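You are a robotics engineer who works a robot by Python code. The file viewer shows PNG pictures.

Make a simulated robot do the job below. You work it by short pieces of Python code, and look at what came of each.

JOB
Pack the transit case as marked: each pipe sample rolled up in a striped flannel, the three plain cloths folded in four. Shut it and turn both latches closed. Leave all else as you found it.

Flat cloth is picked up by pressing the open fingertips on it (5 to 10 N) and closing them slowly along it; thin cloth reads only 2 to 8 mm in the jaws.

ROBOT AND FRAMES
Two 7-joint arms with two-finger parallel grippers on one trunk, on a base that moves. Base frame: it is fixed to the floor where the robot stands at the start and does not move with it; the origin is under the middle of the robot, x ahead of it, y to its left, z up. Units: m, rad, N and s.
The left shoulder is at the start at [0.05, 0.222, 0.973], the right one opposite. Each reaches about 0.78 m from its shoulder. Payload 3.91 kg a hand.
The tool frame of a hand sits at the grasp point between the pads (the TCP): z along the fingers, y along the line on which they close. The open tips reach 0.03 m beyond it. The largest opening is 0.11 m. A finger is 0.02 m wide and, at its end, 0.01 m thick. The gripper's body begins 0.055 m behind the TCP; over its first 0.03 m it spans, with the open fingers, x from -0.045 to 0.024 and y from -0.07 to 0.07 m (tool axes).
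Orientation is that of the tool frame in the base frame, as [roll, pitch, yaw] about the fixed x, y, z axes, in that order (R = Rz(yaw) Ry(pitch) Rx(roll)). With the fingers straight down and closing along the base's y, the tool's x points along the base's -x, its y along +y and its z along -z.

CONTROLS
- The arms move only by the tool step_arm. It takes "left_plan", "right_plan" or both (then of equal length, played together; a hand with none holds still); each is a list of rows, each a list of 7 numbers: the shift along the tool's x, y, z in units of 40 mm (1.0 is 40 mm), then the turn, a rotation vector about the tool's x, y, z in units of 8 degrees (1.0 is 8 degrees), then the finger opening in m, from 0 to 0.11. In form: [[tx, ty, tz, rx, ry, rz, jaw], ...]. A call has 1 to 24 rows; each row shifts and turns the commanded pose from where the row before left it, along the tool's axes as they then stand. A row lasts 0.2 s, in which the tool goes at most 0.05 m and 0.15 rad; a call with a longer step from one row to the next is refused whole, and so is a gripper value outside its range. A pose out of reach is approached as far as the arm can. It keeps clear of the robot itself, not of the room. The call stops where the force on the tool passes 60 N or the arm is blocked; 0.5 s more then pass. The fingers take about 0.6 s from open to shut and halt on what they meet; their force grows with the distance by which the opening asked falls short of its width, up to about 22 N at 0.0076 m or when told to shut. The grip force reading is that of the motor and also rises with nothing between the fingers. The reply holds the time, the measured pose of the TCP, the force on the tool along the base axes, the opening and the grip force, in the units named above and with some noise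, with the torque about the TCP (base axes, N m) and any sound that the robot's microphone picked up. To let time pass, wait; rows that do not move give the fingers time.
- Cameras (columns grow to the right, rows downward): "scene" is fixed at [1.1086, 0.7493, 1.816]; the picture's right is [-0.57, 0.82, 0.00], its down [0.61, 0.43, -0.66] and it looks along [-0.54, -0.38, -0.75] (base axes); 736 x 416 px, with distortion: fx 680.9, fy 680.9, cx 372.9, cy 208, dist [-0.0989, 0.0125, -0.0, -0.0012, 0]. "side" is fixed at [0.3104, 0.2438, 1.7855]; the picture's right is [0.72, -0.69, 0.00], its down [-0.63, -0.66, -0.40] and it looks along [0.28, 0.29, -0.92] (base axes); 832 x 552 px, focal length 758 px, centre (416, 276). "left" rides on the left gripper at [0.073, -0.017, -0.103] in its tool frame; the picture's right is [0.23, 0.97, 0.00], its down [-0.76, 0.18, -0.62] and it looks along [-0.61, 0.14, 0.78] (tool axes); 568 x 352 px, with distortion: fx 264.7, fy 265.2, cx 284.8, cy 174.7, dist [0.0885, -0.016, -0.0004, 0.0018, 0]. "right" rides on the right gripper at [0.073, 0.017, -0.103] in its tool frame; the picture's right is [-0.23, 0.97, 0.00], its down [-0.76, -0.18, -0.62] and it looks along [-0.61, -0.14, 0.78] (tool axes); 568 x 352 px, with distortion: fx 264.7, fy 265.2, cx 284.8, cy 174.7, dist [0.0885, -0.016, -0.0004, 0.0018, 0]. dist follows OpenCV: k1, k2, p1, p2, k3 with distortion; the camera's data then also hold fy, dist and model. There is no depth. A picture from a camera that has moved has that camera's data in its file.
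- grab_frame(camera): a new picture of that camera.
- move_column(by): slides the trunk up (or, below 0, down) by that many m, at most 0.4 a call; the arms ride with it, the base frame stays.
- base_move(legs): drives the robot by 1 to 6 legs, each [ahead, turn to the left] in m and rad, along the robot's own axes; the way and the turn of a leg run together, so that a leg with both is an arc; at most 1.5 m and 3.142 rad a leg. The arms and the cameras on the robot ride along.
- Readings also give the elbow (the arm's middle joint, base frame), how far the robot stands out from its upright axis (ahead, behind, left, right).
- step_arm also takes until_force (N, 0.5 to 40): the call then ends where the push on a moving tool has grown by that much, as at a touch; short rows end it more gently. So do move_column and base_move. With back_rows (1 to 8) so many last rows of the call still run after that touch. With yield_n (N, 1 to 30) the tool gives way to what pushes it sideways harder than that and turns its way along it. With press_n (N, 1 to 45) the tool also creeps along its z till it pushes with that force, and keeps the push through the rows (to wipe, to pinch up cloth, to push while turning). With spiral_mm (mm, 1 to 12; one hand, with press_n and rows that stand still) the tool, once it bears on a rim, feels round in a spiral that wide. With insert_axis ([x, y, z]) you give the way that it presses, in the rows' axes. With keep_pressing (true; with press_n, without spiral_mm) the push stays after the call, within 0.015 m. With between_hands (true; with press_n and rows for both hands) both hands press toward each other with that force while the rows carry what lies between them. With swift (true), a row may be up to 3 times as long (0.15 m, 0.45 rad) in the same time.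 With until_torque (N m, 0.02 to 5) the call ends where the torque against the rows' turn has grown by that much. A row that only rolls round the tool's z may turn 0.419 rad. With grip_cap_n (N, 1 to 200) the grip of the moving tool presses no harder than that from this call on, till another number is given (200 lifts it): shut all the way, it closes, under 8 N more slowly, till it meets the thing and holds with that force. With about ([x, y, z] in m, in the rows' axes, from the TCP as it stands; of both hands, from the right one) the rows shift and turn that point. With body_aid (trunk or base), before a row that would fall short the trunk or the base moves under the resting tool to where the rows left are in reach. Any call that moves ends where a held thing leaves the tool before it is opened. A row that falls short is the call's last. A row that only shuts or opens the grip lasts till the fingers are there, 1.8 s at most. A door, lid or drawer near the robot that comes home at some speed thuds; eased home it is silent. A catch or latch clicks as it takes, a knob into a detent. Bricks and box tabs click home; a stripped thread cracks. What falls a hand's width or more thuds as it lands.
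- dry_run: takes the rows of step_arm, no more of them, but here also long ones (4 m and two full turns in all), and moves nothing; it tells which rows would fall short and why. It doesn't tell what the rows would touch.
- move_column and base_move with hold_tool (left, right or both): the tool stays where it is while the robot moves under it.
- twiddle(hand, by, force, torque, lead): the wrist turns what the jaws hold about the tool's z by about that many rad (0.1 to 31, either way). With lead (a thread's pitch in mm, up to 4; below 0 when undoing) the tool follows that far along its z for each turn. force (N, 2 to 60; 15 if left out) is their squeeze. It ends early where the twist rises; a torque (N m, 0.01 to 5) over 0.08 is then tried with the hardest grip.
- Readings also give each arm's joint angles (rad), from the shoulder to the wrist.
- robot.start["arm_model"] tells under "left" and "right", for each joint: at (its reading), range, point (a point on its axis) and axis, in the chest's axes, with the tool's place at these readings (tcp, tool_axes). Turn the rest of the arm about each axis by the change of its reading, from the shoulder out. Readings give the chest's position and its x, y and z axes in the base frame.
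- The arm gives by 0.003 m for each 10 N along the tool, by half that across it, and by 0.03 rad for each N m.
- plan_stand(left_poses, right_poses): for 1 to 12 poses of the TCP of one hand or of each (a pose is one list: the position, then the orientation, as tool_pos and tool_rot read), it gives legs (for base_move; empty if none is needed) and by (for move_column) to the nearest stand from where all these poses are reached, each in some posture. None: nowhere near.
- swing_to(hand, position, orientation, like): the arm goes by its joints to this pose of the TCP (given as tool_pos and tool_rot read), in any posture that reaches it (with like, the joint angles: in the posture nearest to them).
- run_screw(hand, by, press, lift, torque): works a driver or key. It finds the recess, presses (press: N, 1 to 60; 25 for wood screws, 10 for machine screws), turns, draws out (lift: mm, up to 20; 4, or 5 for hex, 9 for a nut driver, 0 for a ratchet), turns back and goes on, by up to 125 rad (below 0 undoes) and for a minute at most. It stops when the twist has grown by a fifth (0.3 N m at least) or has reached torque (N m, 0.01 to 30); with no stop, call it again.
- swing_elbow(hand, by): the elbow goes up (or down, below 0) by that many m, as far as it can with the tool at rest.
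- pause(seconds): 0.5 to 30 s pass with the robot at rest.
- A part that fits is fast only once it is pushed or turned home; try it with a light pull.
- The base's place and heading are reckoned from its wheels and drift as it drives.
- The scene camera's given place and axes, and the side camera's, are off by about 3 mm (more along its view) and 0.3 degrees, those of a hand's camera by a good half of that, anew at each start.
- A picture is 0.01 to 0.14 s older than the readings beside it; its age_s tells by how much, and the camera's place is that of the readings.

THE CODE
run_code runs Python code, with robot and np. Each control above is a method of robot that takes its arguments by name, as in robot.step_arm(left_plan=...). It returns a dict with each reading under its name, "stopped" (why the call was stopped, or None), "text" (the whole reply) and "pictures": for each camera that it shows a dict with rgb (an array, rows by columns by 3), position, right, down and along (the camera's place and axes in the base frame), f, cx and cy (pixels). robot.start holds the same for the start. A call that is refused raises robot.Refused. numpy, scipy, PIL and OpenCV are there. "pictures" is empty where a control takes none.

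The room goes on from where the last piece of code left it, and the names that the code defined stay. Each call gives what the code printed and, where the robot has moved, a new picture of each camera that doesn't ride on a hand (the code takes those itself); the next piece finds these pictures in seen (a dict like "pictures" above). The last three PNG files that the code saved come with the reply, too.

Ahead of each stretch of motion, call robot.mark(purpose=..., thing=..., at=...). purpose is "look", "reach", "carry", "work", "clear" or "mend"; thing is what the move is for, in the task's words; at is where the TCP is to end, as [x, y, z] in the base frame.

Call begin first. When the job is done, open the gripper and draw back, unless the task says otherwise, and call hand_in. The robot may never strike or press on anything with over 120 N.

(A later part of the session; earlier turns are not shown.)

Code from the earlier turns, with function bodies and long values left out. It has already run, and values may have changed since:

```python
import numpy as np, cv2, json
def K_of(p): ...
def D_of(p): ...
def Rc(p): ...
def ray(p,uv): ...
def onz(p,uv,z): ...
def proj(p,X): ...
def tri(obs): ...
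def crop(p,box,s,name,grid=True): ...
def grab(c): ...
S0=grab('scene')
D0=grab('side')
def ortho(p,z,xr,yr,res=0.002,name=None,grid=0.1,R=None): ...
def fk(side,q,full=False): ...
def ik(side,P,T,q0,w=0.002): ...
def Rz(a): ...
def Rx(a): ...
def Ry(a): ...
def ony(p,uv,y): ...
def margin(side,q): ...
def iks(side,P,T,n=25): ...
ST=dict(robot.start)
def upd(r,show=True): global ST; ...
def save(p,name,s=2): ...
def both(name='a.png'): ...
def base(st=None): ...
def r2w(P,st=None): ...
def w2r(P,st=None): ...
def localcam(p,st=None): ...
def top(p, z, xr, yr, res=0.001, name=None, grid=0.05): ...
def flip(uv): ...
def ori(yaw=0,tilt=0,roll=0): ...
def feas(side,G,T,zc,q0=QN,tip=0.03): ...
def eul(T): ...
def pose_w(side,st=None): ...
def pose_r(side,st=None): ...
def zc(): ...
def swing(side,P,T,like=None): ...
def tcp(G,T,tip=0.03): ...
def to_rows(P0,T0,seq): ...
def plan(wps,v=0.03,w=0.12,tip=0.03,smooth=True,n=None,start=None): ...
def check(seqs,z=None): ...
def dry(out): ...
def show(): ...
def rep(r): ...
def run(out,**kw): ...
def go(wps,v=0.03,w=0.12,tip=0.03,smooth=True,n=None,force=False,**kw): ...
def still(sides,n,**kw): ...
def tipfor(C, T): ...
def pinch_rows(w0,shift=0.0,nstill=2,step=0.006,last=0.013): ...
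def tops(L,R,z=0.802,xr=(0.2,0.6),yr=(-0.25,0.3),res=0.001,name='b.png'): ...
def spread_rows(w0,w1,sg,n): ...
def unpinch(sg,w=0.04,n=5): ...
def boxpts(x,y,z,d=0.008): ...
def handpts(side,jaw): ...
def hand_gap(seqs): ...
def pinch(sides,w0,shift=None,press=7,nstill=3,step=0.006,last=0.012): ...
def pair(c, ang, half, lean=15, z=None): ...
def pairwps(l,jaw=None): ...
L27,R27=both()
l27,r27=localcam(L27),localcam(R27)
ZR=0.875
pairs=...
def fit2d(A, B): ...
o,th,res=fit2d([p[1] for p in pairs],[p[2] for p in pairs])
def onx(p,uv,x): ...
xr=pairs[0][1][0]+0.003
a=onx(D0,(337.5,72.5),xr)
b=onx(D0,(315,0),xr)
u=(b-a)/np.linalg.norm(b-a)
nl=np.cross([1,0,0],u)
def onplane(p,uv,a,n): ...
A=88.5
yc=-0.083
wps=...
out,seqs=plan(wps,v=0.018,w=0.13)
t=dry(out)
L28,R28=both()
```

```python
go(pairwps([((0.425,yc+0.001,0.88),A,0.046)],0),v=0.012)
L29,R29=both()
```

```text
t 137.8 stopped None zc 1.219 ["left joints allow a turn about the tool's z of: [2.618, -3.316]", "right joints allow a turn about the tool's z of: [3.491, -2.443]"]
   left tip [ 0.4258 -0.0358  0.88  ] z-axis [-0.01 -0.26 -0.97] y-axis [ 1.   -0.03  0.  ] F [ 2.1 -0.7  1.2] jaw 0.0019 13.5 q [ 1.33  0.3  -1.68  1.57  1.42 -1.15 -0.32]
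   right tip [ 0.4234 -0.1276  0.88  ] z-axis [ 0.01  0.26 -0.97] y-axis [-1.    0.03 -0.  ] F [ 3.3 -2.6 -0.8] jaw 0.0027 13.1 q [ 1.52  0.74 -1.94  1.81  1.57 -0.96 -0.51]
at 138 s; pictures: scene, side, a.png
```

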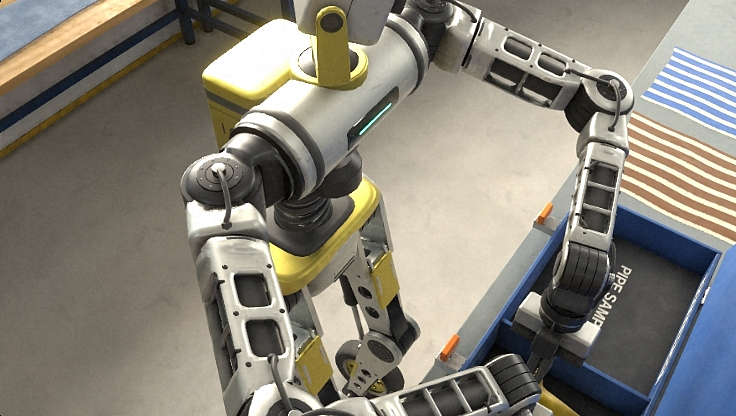

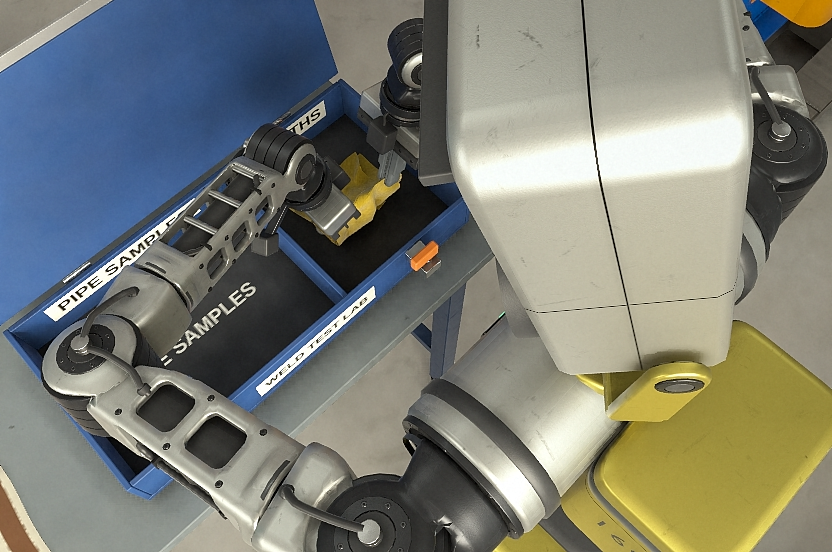

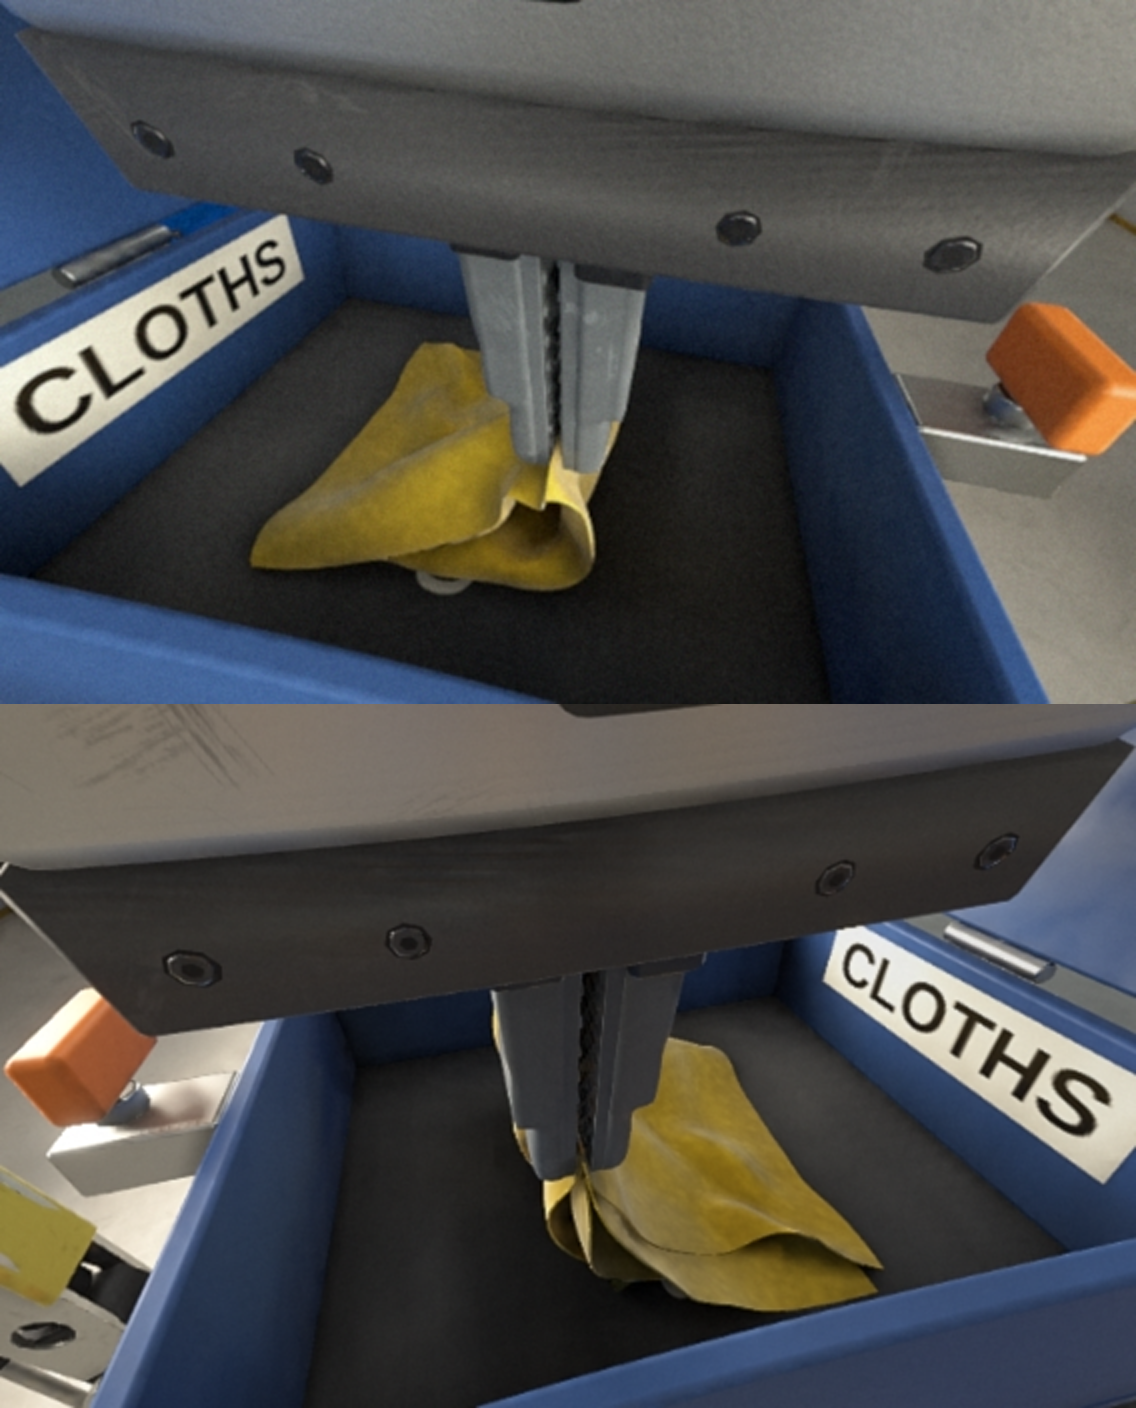

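```python
go(pairwps([((0.411,yc+0.001,0.855),A,0.046),((0.405,yc+0.001,0.828),A,0.046)],0),v=0.012)
robot.mark(purpose='clear',thing='yellow plain cloth',at=r2w([0.45,-0.02,0.98]).tolist())
run({s:[[0,0,0,0,0,0,0.03]] for s in ['left','right']})
go(pairwps([((0.408,yc,0.87),A,0.048),((0.44,yc,0.95),A,0.065,10)],0.03),v=0.025)
L30,R30=both();tops(L30,R30,z=0.813,xr=(0.3,0.62),yr=(-0.22,0.08),res=0.0006)
```

```text
t 139.3 stopped None zc 1.219 ["left joints allow a turn about the tool's z of: [2.618, -3.84]", "right joints allow a turn about the tool's z of: [3.491, -2.443]"]
   left tip [ 0.406  -0.0365  0.8285] z-axis [-0.01 -0.26 -0.97] y-axis [ 1.   -0.02 -0.  ] F [ 0.6 -0.9  1.1] jaw 0.0019 13.9 q [ 1.23  0.29 -1.73  1.56  1.31 -1.07 -0.28]
   right tip [ 0.4035 -0.1278  0.8282] z-axis [ 0.01  0.26 -0.97] y-axis [-1.    0.02 -0.  ] F [ 0.6 -1.7 -2.3] jaw 0.0027 13.2 q [ 1.42  0.73 -1.98  1.8   1.45 -0.86 -0.47]
t 139.9 stopped None zc 1.219 ["left joints allow a turn about the tool's z of: [2.618, -3.84]", "right joints allow a turn about the tool's z of: [3.491, -2.443]"]
   left tip [ 0.4058 -0.0365  0.8278] z-axis [-0.01 -0.26 -0.97] y-axis [ 1.   -0.02 -0.  ] F [ 0.7 -0.3  1.6] jaw 0.0301 0.1 q [ 1.23  0.29 -1.73  1.56  1.31 -1.07 -0.28]
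   right tip [ 0.4037 -0.1278  0.8281] z-axis [ 0.01  0.26 -0.97] y-axis [-1.    0.02 -0.  ] F [ 0.7 -1.3 -2.4] jaw 0.0298 0.1 q [ 1.42  0.73 -1.98  1.8   1.45 -0.87 -0.47]
t 141.6 stopped None zc 1.219 ["left joints allow a turn about the tool's z of: [2.618, -3.316]", "right joints allow a turn about the tool's z of: [3.491, -2.443]"]
   left tip [ 0.4414 -0.0176  0.9502] z-axis [-0.   -0.18 -0.98] y-axis [ 1.   -0.03  0.  ] F [-1.  -0.4 -1.2] jaw 0.0301 0.0 q [ 1.48  0.31 -1.63  1.58  1.54 -1.31 -0.33]
   right tip [ 0.4387 -0.148   0.9501] z-axis [ 0.    0.17 -0.99] y-axis [-1.    0.03  0.  ] F [ 1.5 -2.3 -0.1] jaw 0.0298 0.0 q [ 1.68  0.76 -1.88  1.81  1.68 -1.18 -0.54]
at 142 s; pictures: scene, side, a.png, b.png
```

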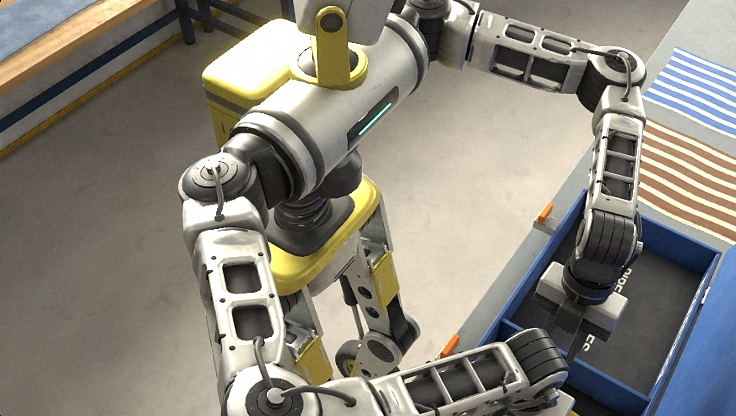

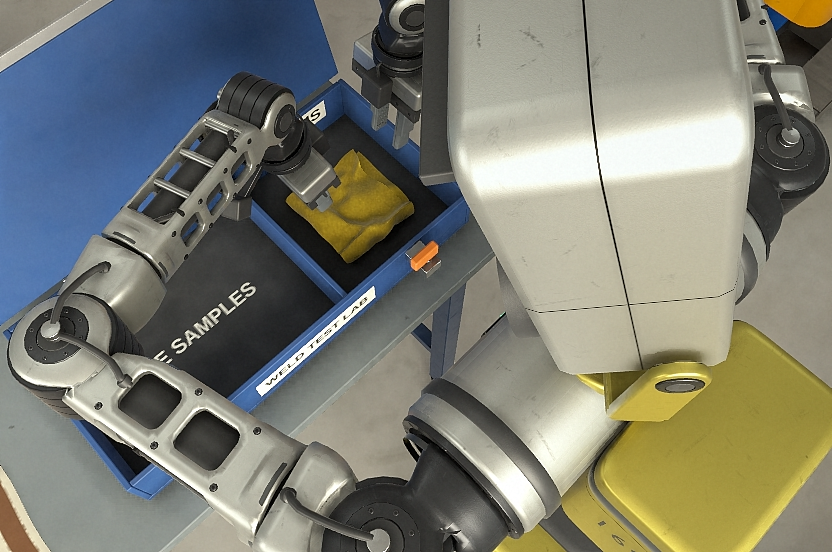

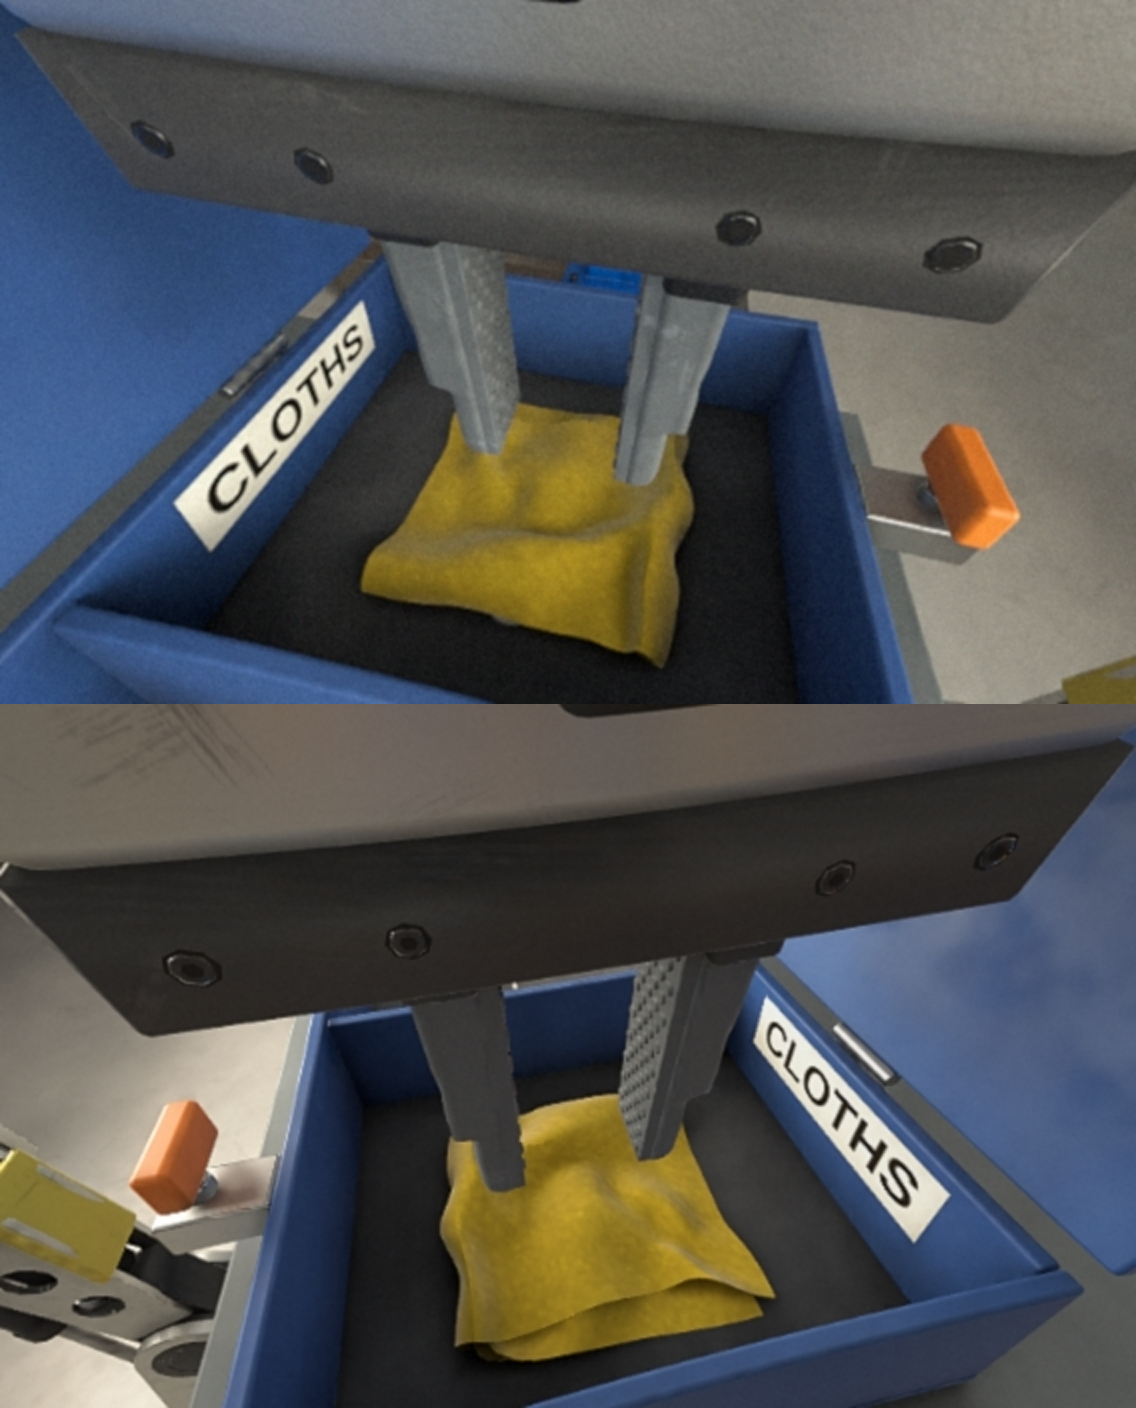

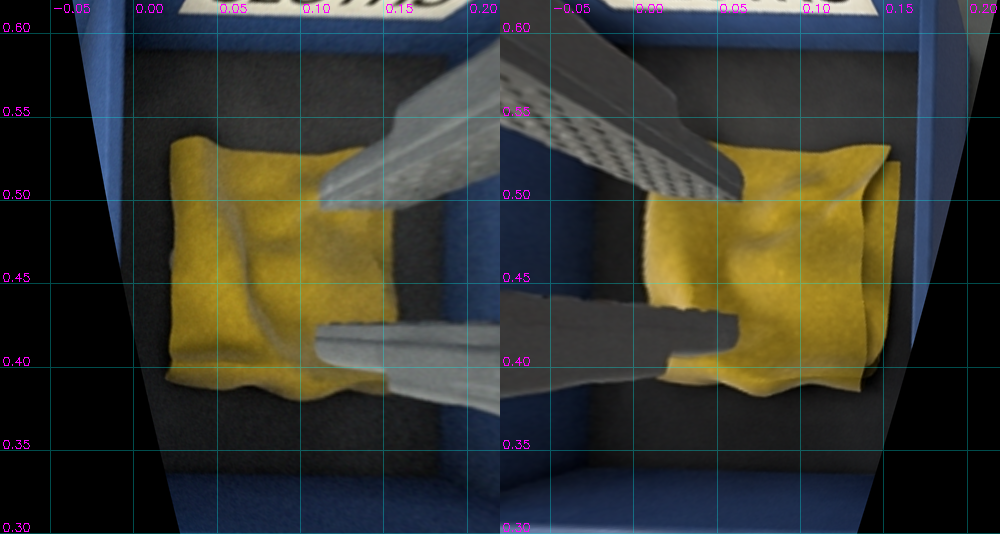

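```python
l29=localcam(L29);l28=localcam(L28);l30=localcam(L30);r30=localcam(R30)
print(onz(l29,flip((385,558)),0.812),onz(l29,flip((252,567)),0.812))
print(onz(l28,flip((410,567)),0.812),onz(l28,flip((287,573)),0.812))
print(onz(l30,flip((362,590)),0.812),onz(l30,flip((662,667)),0.812))
def zoom(p,box,s,name,gam=0.6):
    im=p['rgb'][::-1,::-1] if p['rgb'].shape[0]==352 else p['rgb']
    crop((255*(im/255.)**gam).astype('u1'),box,s,name,False)
zoom(L30,(160,180,370,352),5,'a.png');zoom(R30,(200,180,410,352),5,'b.png');zoom(L29,(110,160,320,320),5,'c.png')
```

```text
[ 0.486  -0.0303  0.812 ] [ 0.5277 -0.0184  0.812 ]
[ 0.519  -0.0327  0.812 ] [ 0.5594 -0.0222  0.812 ]
[ 0.5339 -0.0232  0.812 ] [ 0.3925 -0.0195  0.812 ]
at 142 s; pictures: a.png, b.png, c.png
```

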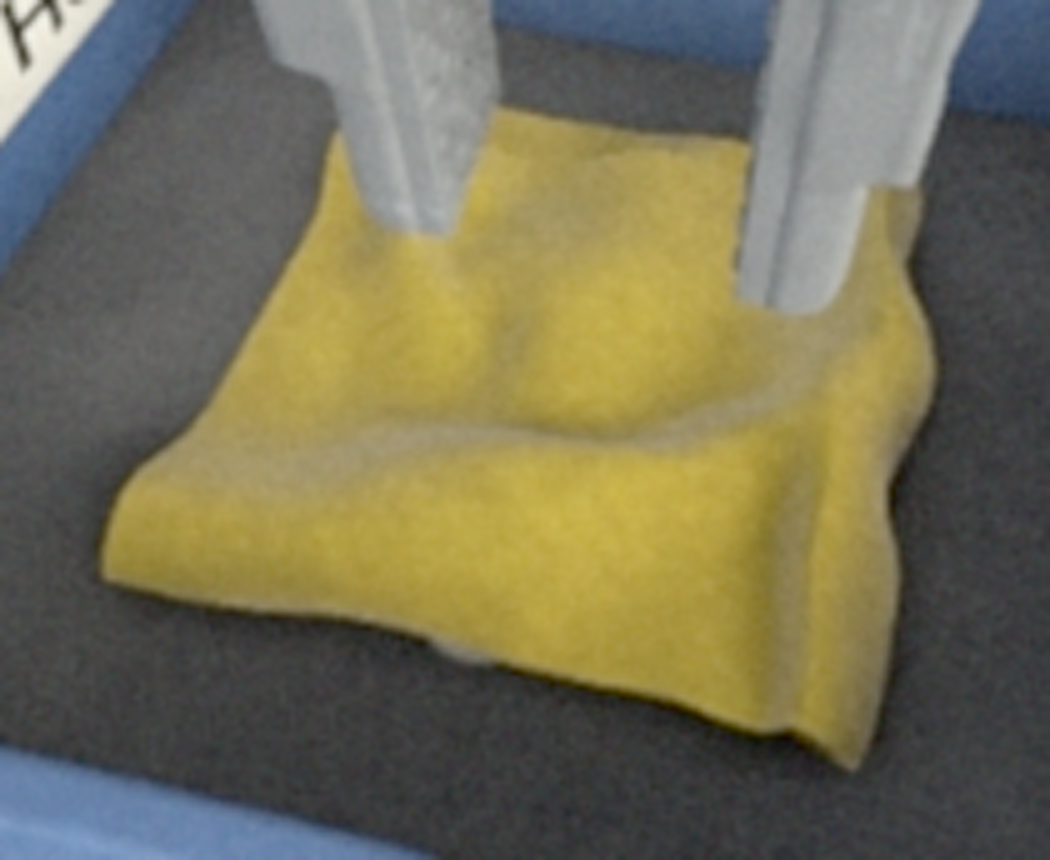

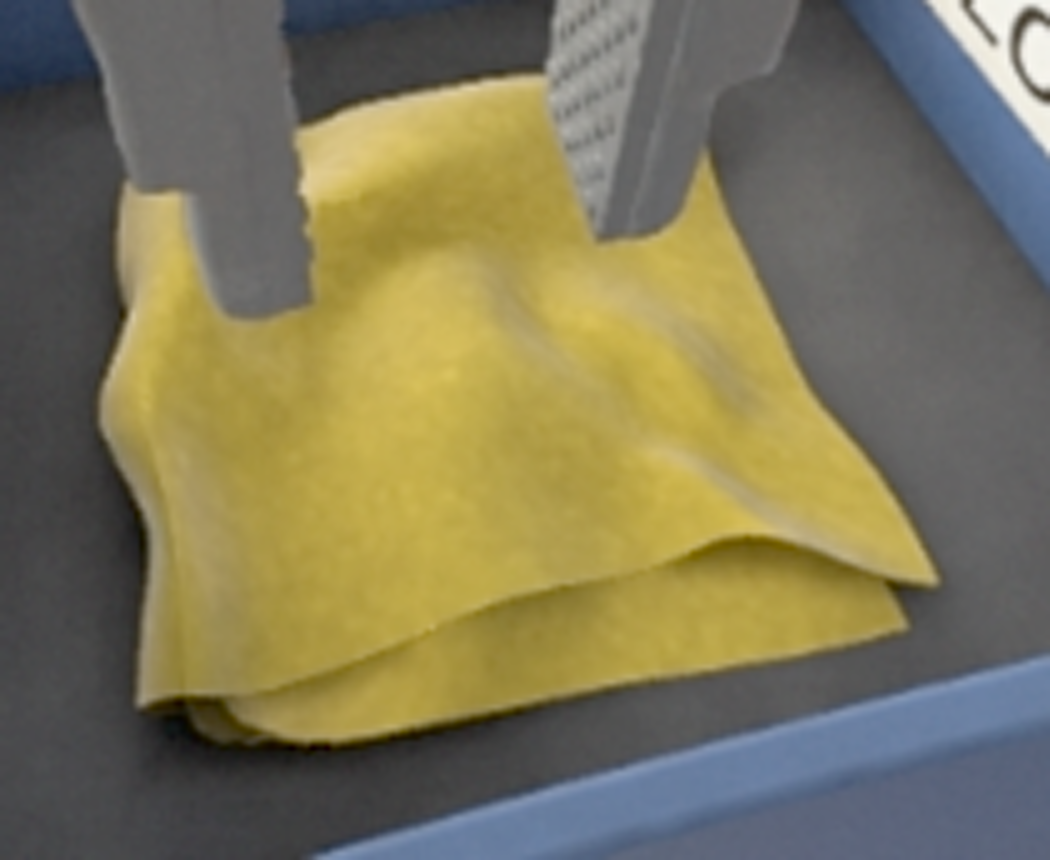

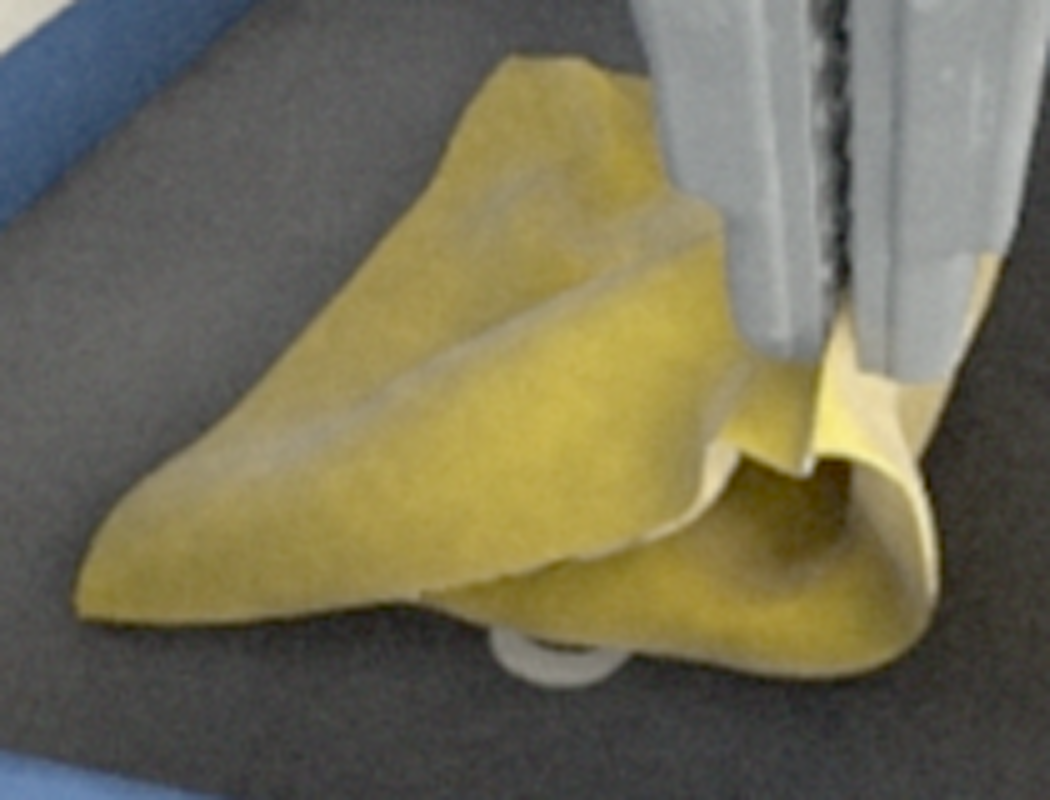

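```python
def onrobot(p,uv,o,th,yr):
    d=ray(p,uv)[0];c=np.array(p['position']);n=Rz(th)[:,1];X=c+d*(yr-(c-[*o,0])@n)/(d@n);return (X-[*o,0])@Rz(th)
sc=seen['scene']
print('hip front',onrobot(sc,(372,184),o,th,0.12),onrobot(sc,(283,283),o,th,-0.12),'knee',onrobot(sc,(418,330),o,th,0.13),'thigh',onrobot(sc,(397,265),o,th,0.13))
robot.mark(purpose='reach',thing='pipe samples',at=[0.0,0.78,1.02])
wps={'left':[((0.42,0.07,0.98),ori(-45,5),0.04),((0.40,0.16,1.0),ori(0,5),0.04)],'right':[((0.46,-0.22,0.99),ori(45,15),0.06),((0.52,-0.28,1.02),ori(0,30),0.075)]}
go(wps,v=0.04,w=0.145)
upd(robot.base_move(legs=[[-0.12,0],[0,1.745],[0.557,0],[0.25*1.77,-1.77]]))
L31,R31=both()
tops(L31,R31,xr=(0.25,1.05),yr=(-0.55,0.45),res=0.0016)
```

```text
hip front [0.0316 0.12   0.9368] [ 0.0158 -0.12    0.9024] knee [0.145  0.13   0.5329] thigh [0.0847 0.13   0.7246]
t 144.5 stopped None zc 1.219 ["left joints allow a turn about the tool's z of: [4.189, -1.745]", "right joints allow a turn about the tool's z of: [2.094, -4.014]"]
   left tip [0.4003 0.1595 1.0002] z-axis [ 0.09  0.   -1.  ] y-axis [0. 1. 0.] F [ 0.8 -1.7  0.4] jaw 0.04 0.1 q [ 1.62  0.83 -1.63  2.07  1.51 -1.51  1.24]
   right tip [ 0.5205 -0.2803  1.0196] z-axis [ 0.5   0.   -0.87] y-axis [-0.  1.  0.] F [ 0.6 -2.9 -1.5] jaw 0.0757 0.0 q [ 1.83  1.08 -1.91  1.94  1.21 -1.09  0.97]
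t 157.0 stopped None base [-0.3523, 0.2783, 1.695] chest z 1.2188
  left [-0.5573, 0.6513, 1.03] [3.14, 0.087, -1.45] F [0.4, 1.1, -0.6] jaw 0.04 0.0 q [1.623, 0.824, -1.63, 2.063, 1.508, -1.51, 1.241]
  right [-0.1344, 0.8118, 1.0455] [3.14, 0.525, -1.447] F [3.3, 3.3, -1.1] jaw 0.0757 0.1 q [1.82, 1.082, -1.908, 1.943, 1.21, -1.089, 0.969]
   ['cut short: leg 4']
at 157 s; pictures: scene, side, a.png, b.png
```

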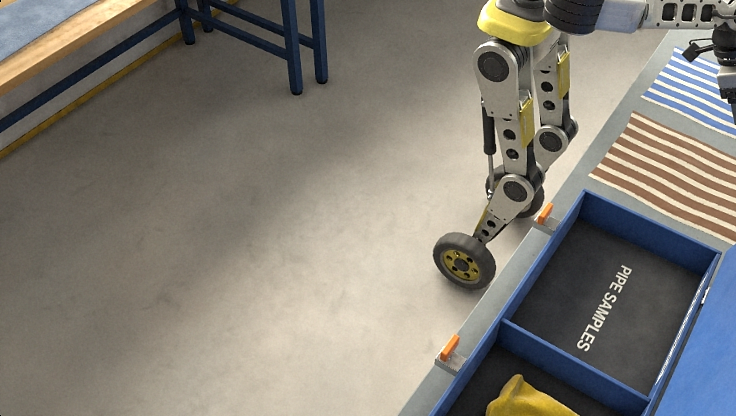

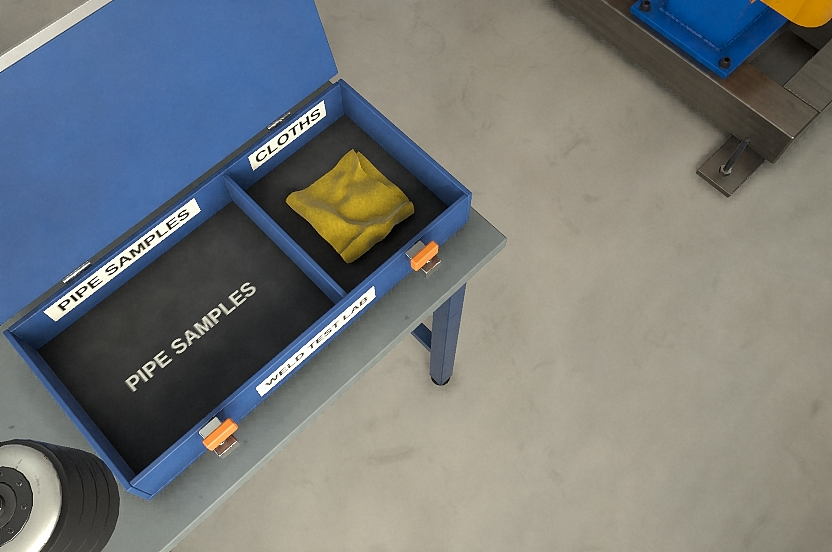

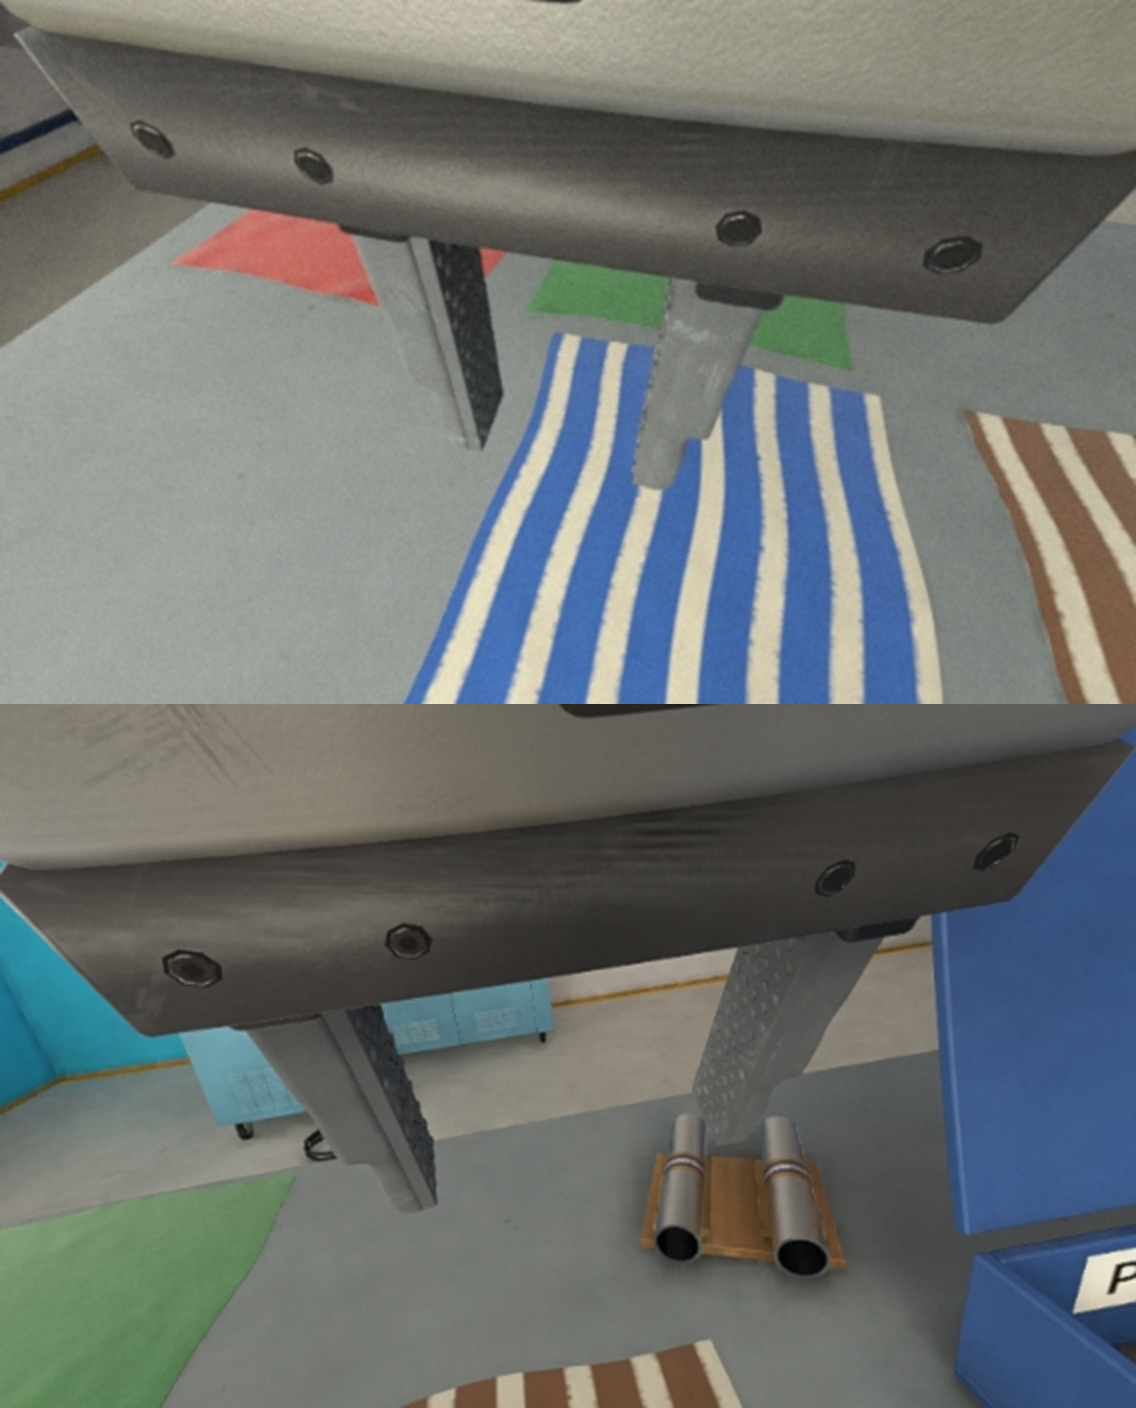

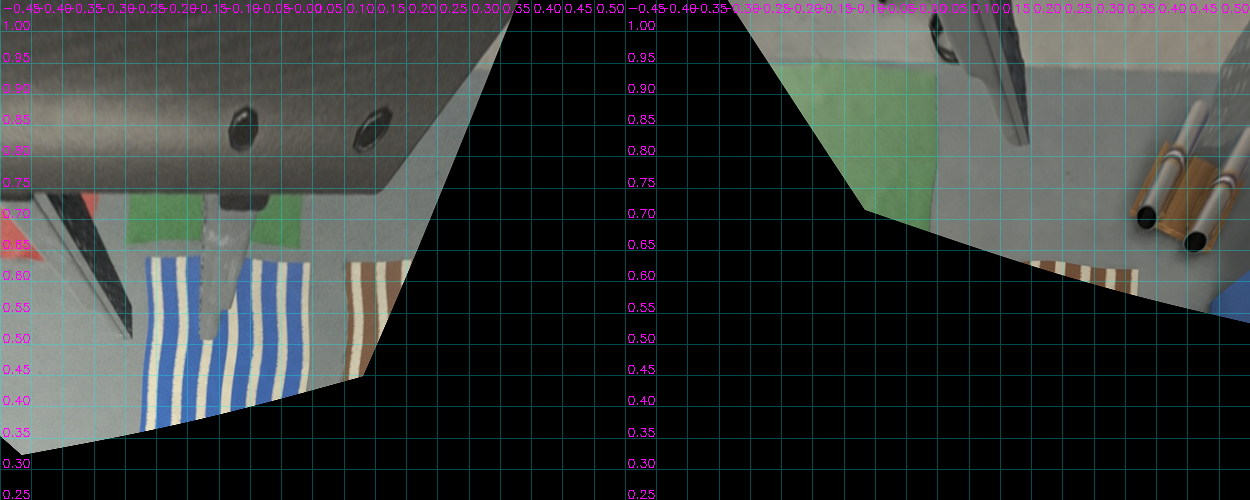

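```python
upd(robot.base_move(legs=[[0.05,0]]),False)
rep(robot.move_column(by=-0.06))
L32,R32=both()
zoom(R31,(300,190,450,310),7,'b.png',0.8);zoom(R32,(300,170,470,310),7,'c.png',0.8)
```

```text
t 159.5 stopped None zc 1.161 
   left tip [0.3976 0.167  0.9403] z-axis [ 0.09  0.   -1.  ] y-axis [-0.  1.  0.] F [-1.2  0.2  2.1] jaw 0.04 0.1 q [ 1.62  0.82 -1.63  2.06  1.5  -1.51  1.24]
   right tip [ 0.5199 -0.2717  0.9598] z-axis [ 0.5   0.01 -0.87] y-axis [-0.01  1.    0.  ] F [ 1.5 -0.9 -0.8] jaw 0.0757 0.1 q [ 1.81  1.08 -1.9   1.94  1.2  -1.09  0.97]
at 160 s; pictures: scene, side, a.png, b.png, c.png
```

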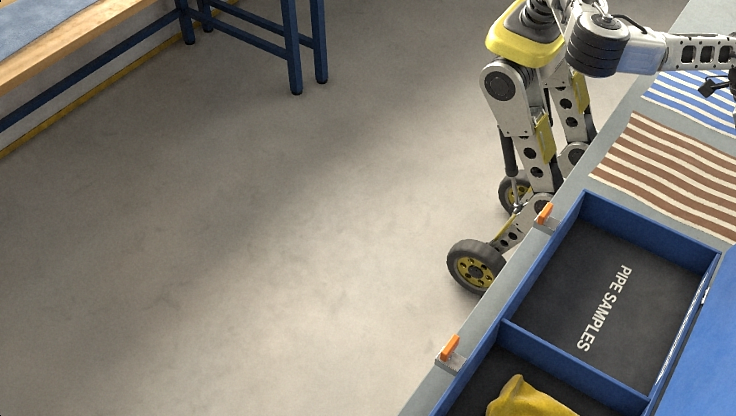

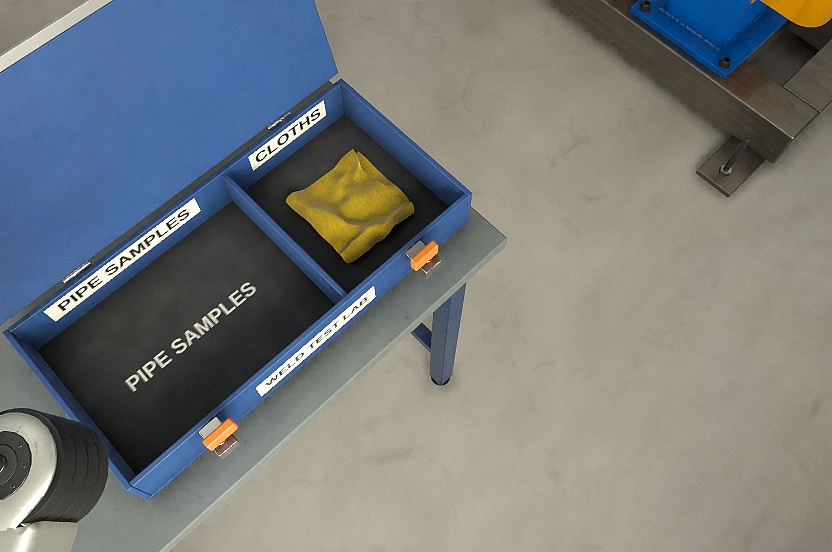

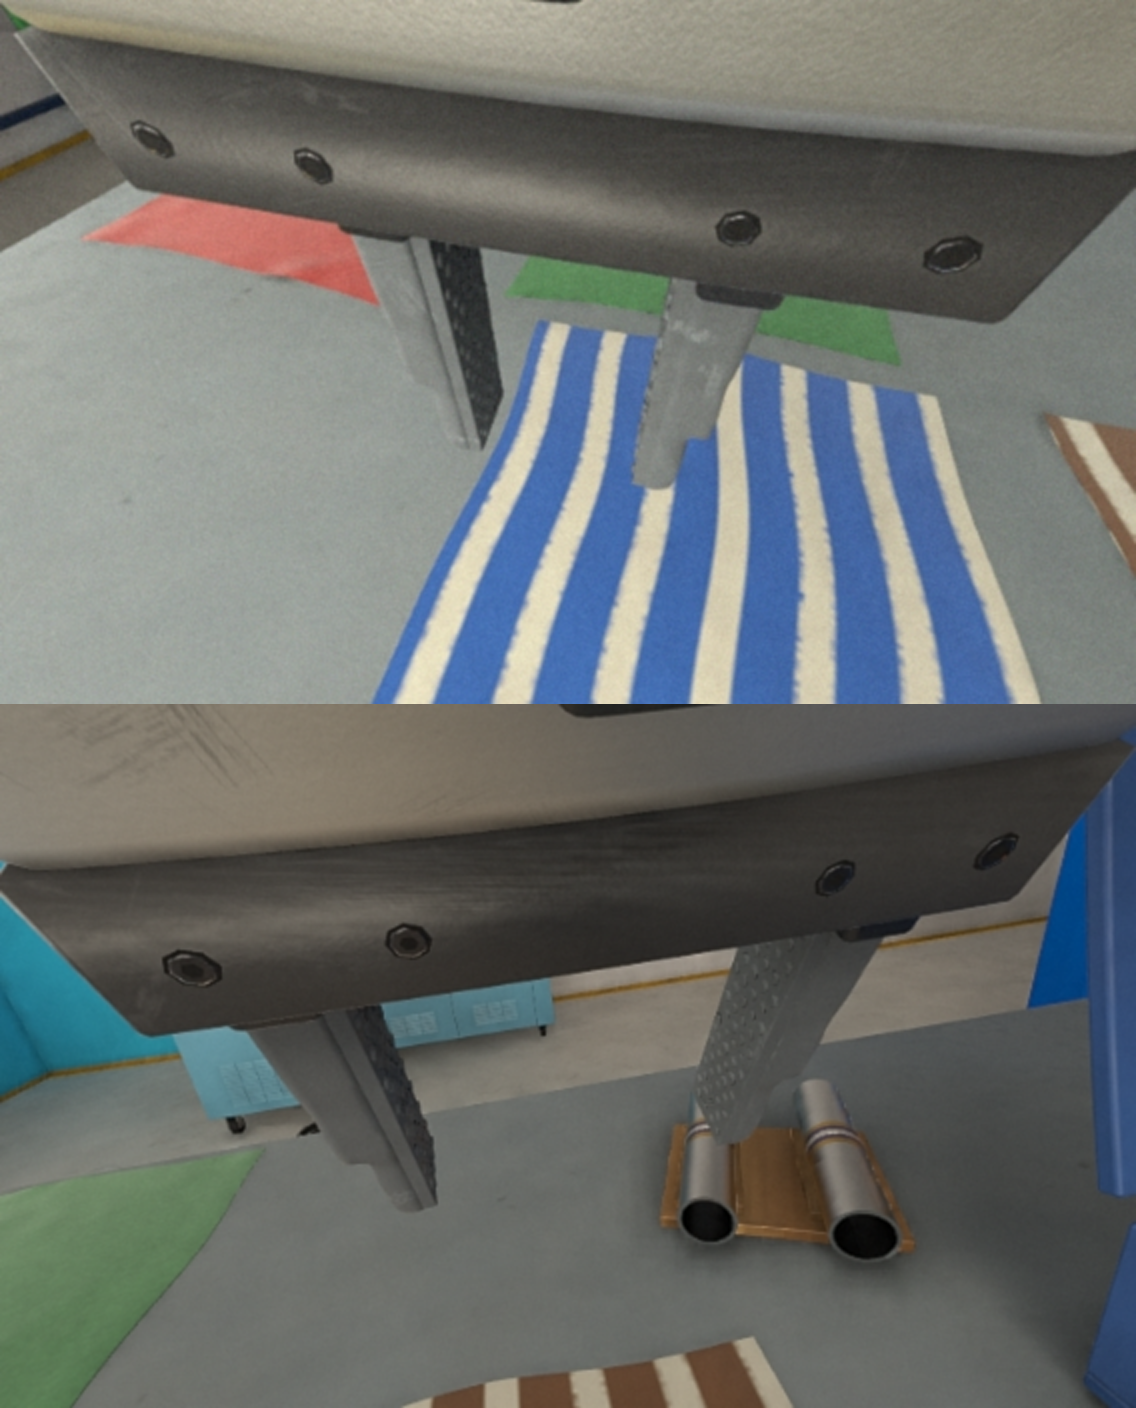

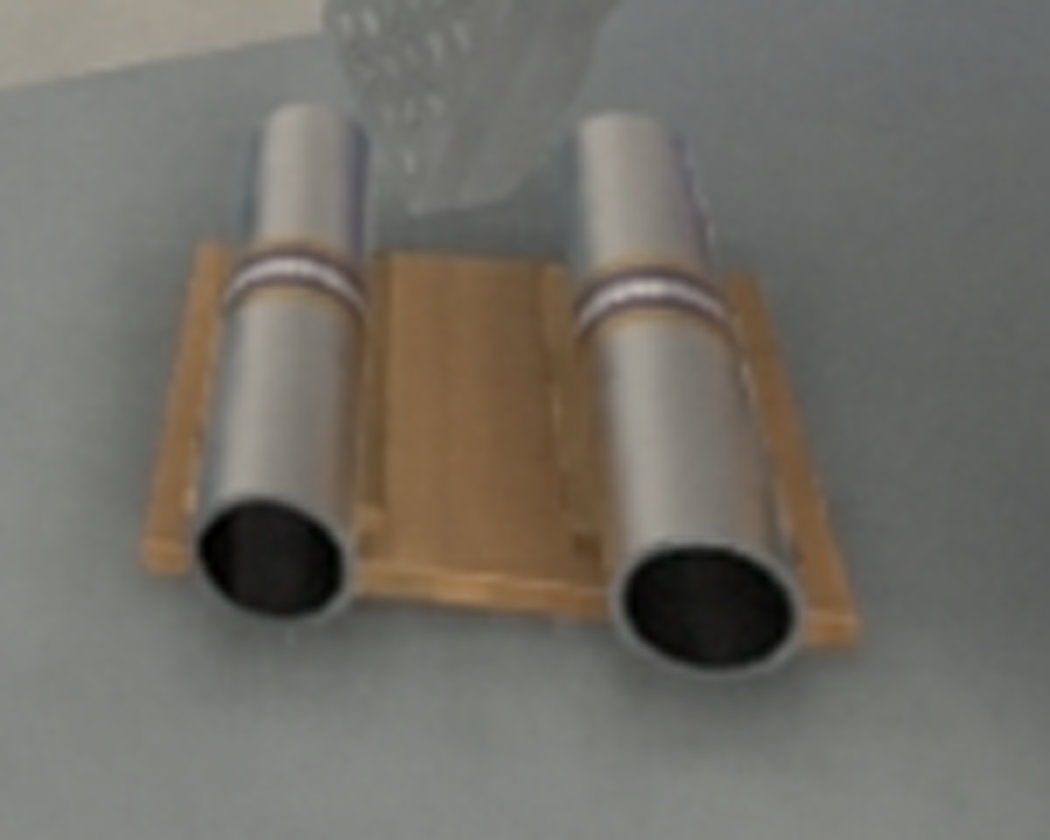

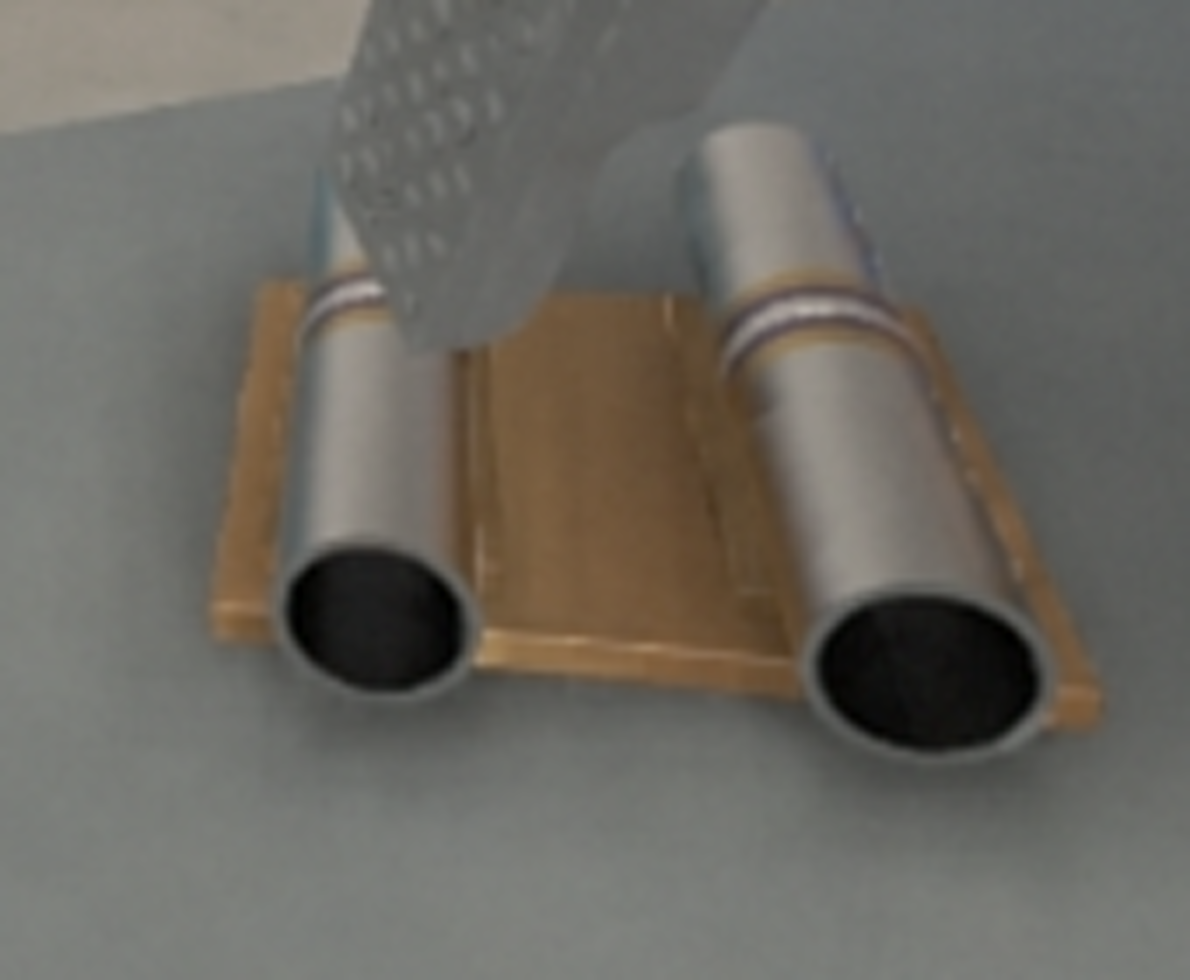

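```python
print(ST['robot x, y, heading'],ST['chest position'],ST['chest axes'],np.arctan2(ST['chest axes'][0][1],ST['chest axes'][0][0]))
FR=None
def setframe():
    global FR
    c=ST['chest position'];a=ST['chest axes'][0]; FR=(np.array([c[0],c[1],0.]),Rz(np.arctan2(a[1],a[0])))
def base(st=None): return FR
setframe(); show()
def zpx(uv,box,s): return (567-(box[0]+(uv[0]+.5)/s-.5),351-(box[1]+(uv[1]+.5)/s-.5))
a=localcam(R31);b=localcam(R32);l32=localcam(L32)
B1=(300,190);B2=(300,170)
for n,u,v in [('p1 end',(273,560),(378,620)),('p2 end',(709,606),(927,672)),('p2 bead',(645,292),(820,310)),('p2 far top',(622,114),(755,124)),('cradle fl',(143,543),(213,606)),('cradle fr',(860,620),(1102,694))]:
    print(n,*tri([(a,zpx(u,B1,7)),(b,zpx(v,B2,7))]))
for z in (0.825,):
    print('ends',onz(b,zpx((378,620),B2,7),z),onz(b,zpx((927,672),B2,7),z),onz(a,zpx((273,560),B1,7),z),onz(a,zpx((709,606),B1,7),z))
    print('diam',np.linalg.norm(onz(b,zpx((276,615),B2,7),z)-onz(b,zpx((481,625),B2,7),z)),np.linalg.norm(onz(b,zpx((803,665),B2,7),z)-onz(b,zpx((1051,680),B2,7),z)))
    print('beads',onz(a,zpx((295,268),B1,7),z+0.019),onz(a,zpx((645,292),B1,7),z+0.019),onz(b,zpx((820,310),B2,7),z+0.019))
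    print('far',onz(a,zpx((305,104),B1,7),z+0.017),onz(a,zpx((622,114),B1,7),z+0.017),onz(b,zpx((755,124),B2,7),z+0.017))
print('cradle foot',onz(b,zpx((215,640),B2,7),0.8),onz(b,zpx((1100,726),B2,7),0.8))
print('lid corner',tri([(a,flip((963,1232))),(b,flip((1105,1192)))]),'case foot',onz(b,flip((1088,1378)),0.8),onz(a,flip((957,1375)),0.8))
tops(L32,R32,xr=(0.25,0.95),yr=(-0.55,0.45),res=0.0016)
```

```text
[-0.351, 0.3287, 1.689] [-0.3545, 0.3277, 1.1606] [[-0.1213, 0.9926, 0.0001], [-0.9926, -0.1213, 0.0], [0.0, -0.0001, 1.0]] 1.6923977033153224
   left tip [0.3987 0.1621 0.9403] z-axis [ 0.09  0.   -1.  ] y-axis [0. 1. 0.] F [-1.2  0.2  2.1] jaw 0.04 0.1 q [ 1.62  0.82 -1.63  2.06  1.5  -1.51  1.24]
   right tip [ 0.5195 -0.277   0.9598] z-axis [ 0.5   0.   -0.87] y-axis [-0.  1.  0.] F [ 1.5 -0.9 -0.8] jaw 0.0757 0.1 q [ 1.81  1.08 -1.9   1.94  1.2  -1.09  0.97]
p1 end [ 0.6298 -0.37    0.8237] [array([-0.1, -0.1]), array([0.1, 0.1])]
p2 end [ 0.597  -0.4442  0.8209] [array([-0. , -0.1]), array([0. , 0.1])]
p2 bead [ 0.6593 -0.4701  0.8454] [array([-0.2, -0.2]), array([0.3, 0.3])]
p2 far top [ 0.7431 -0.5157  0.8379] [array([0.1, 0.1]), array([-0.1, -0.1])]
cradle fl [ 0.6588 -0.3512  0.8091] [array([-0.1, -0.1]), array([0.1, 0.1])]
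cradle fr [ 0.6037 -0.4818  0.8016] [array([-0. , -0.1]), array([0. , 0.1])]
ends [ 0.6281 -0.3694  0.825 ] [ 0.593  -0.4408  0.825 ] [ 0.6286 -0.3695  0.825 ] [ 0.5933 -0.4416  0.825 ]
diam 0.032753723518235606 0.033055523696343354
beads [ 0.6967 -0.4042  0.844 ] [ 0.6617 -0.4713  0.844 ] [ 0.6606 -0.4715  0.844 ]
far [ 0.7728 -0.4394  0.842 ] [ 0.7365 -0.5116  0.842 ] [ 0.7361 -0.5105  0.842 ]
cradle foot [ 0.6602 -0.3517  0.8   ] [ 0.5991 -0.4776  0.8   ]
lid corner (array([ 0.5313, -0.4863,  0.8856]), [array([0.3, 0.5]), array([-0.5, -0.7])]) case foot [ 0.521  -0.4862  0.8   ] [ 0.519  -0.4828  0.8   ]
at 160 s; pictures: b.png
```

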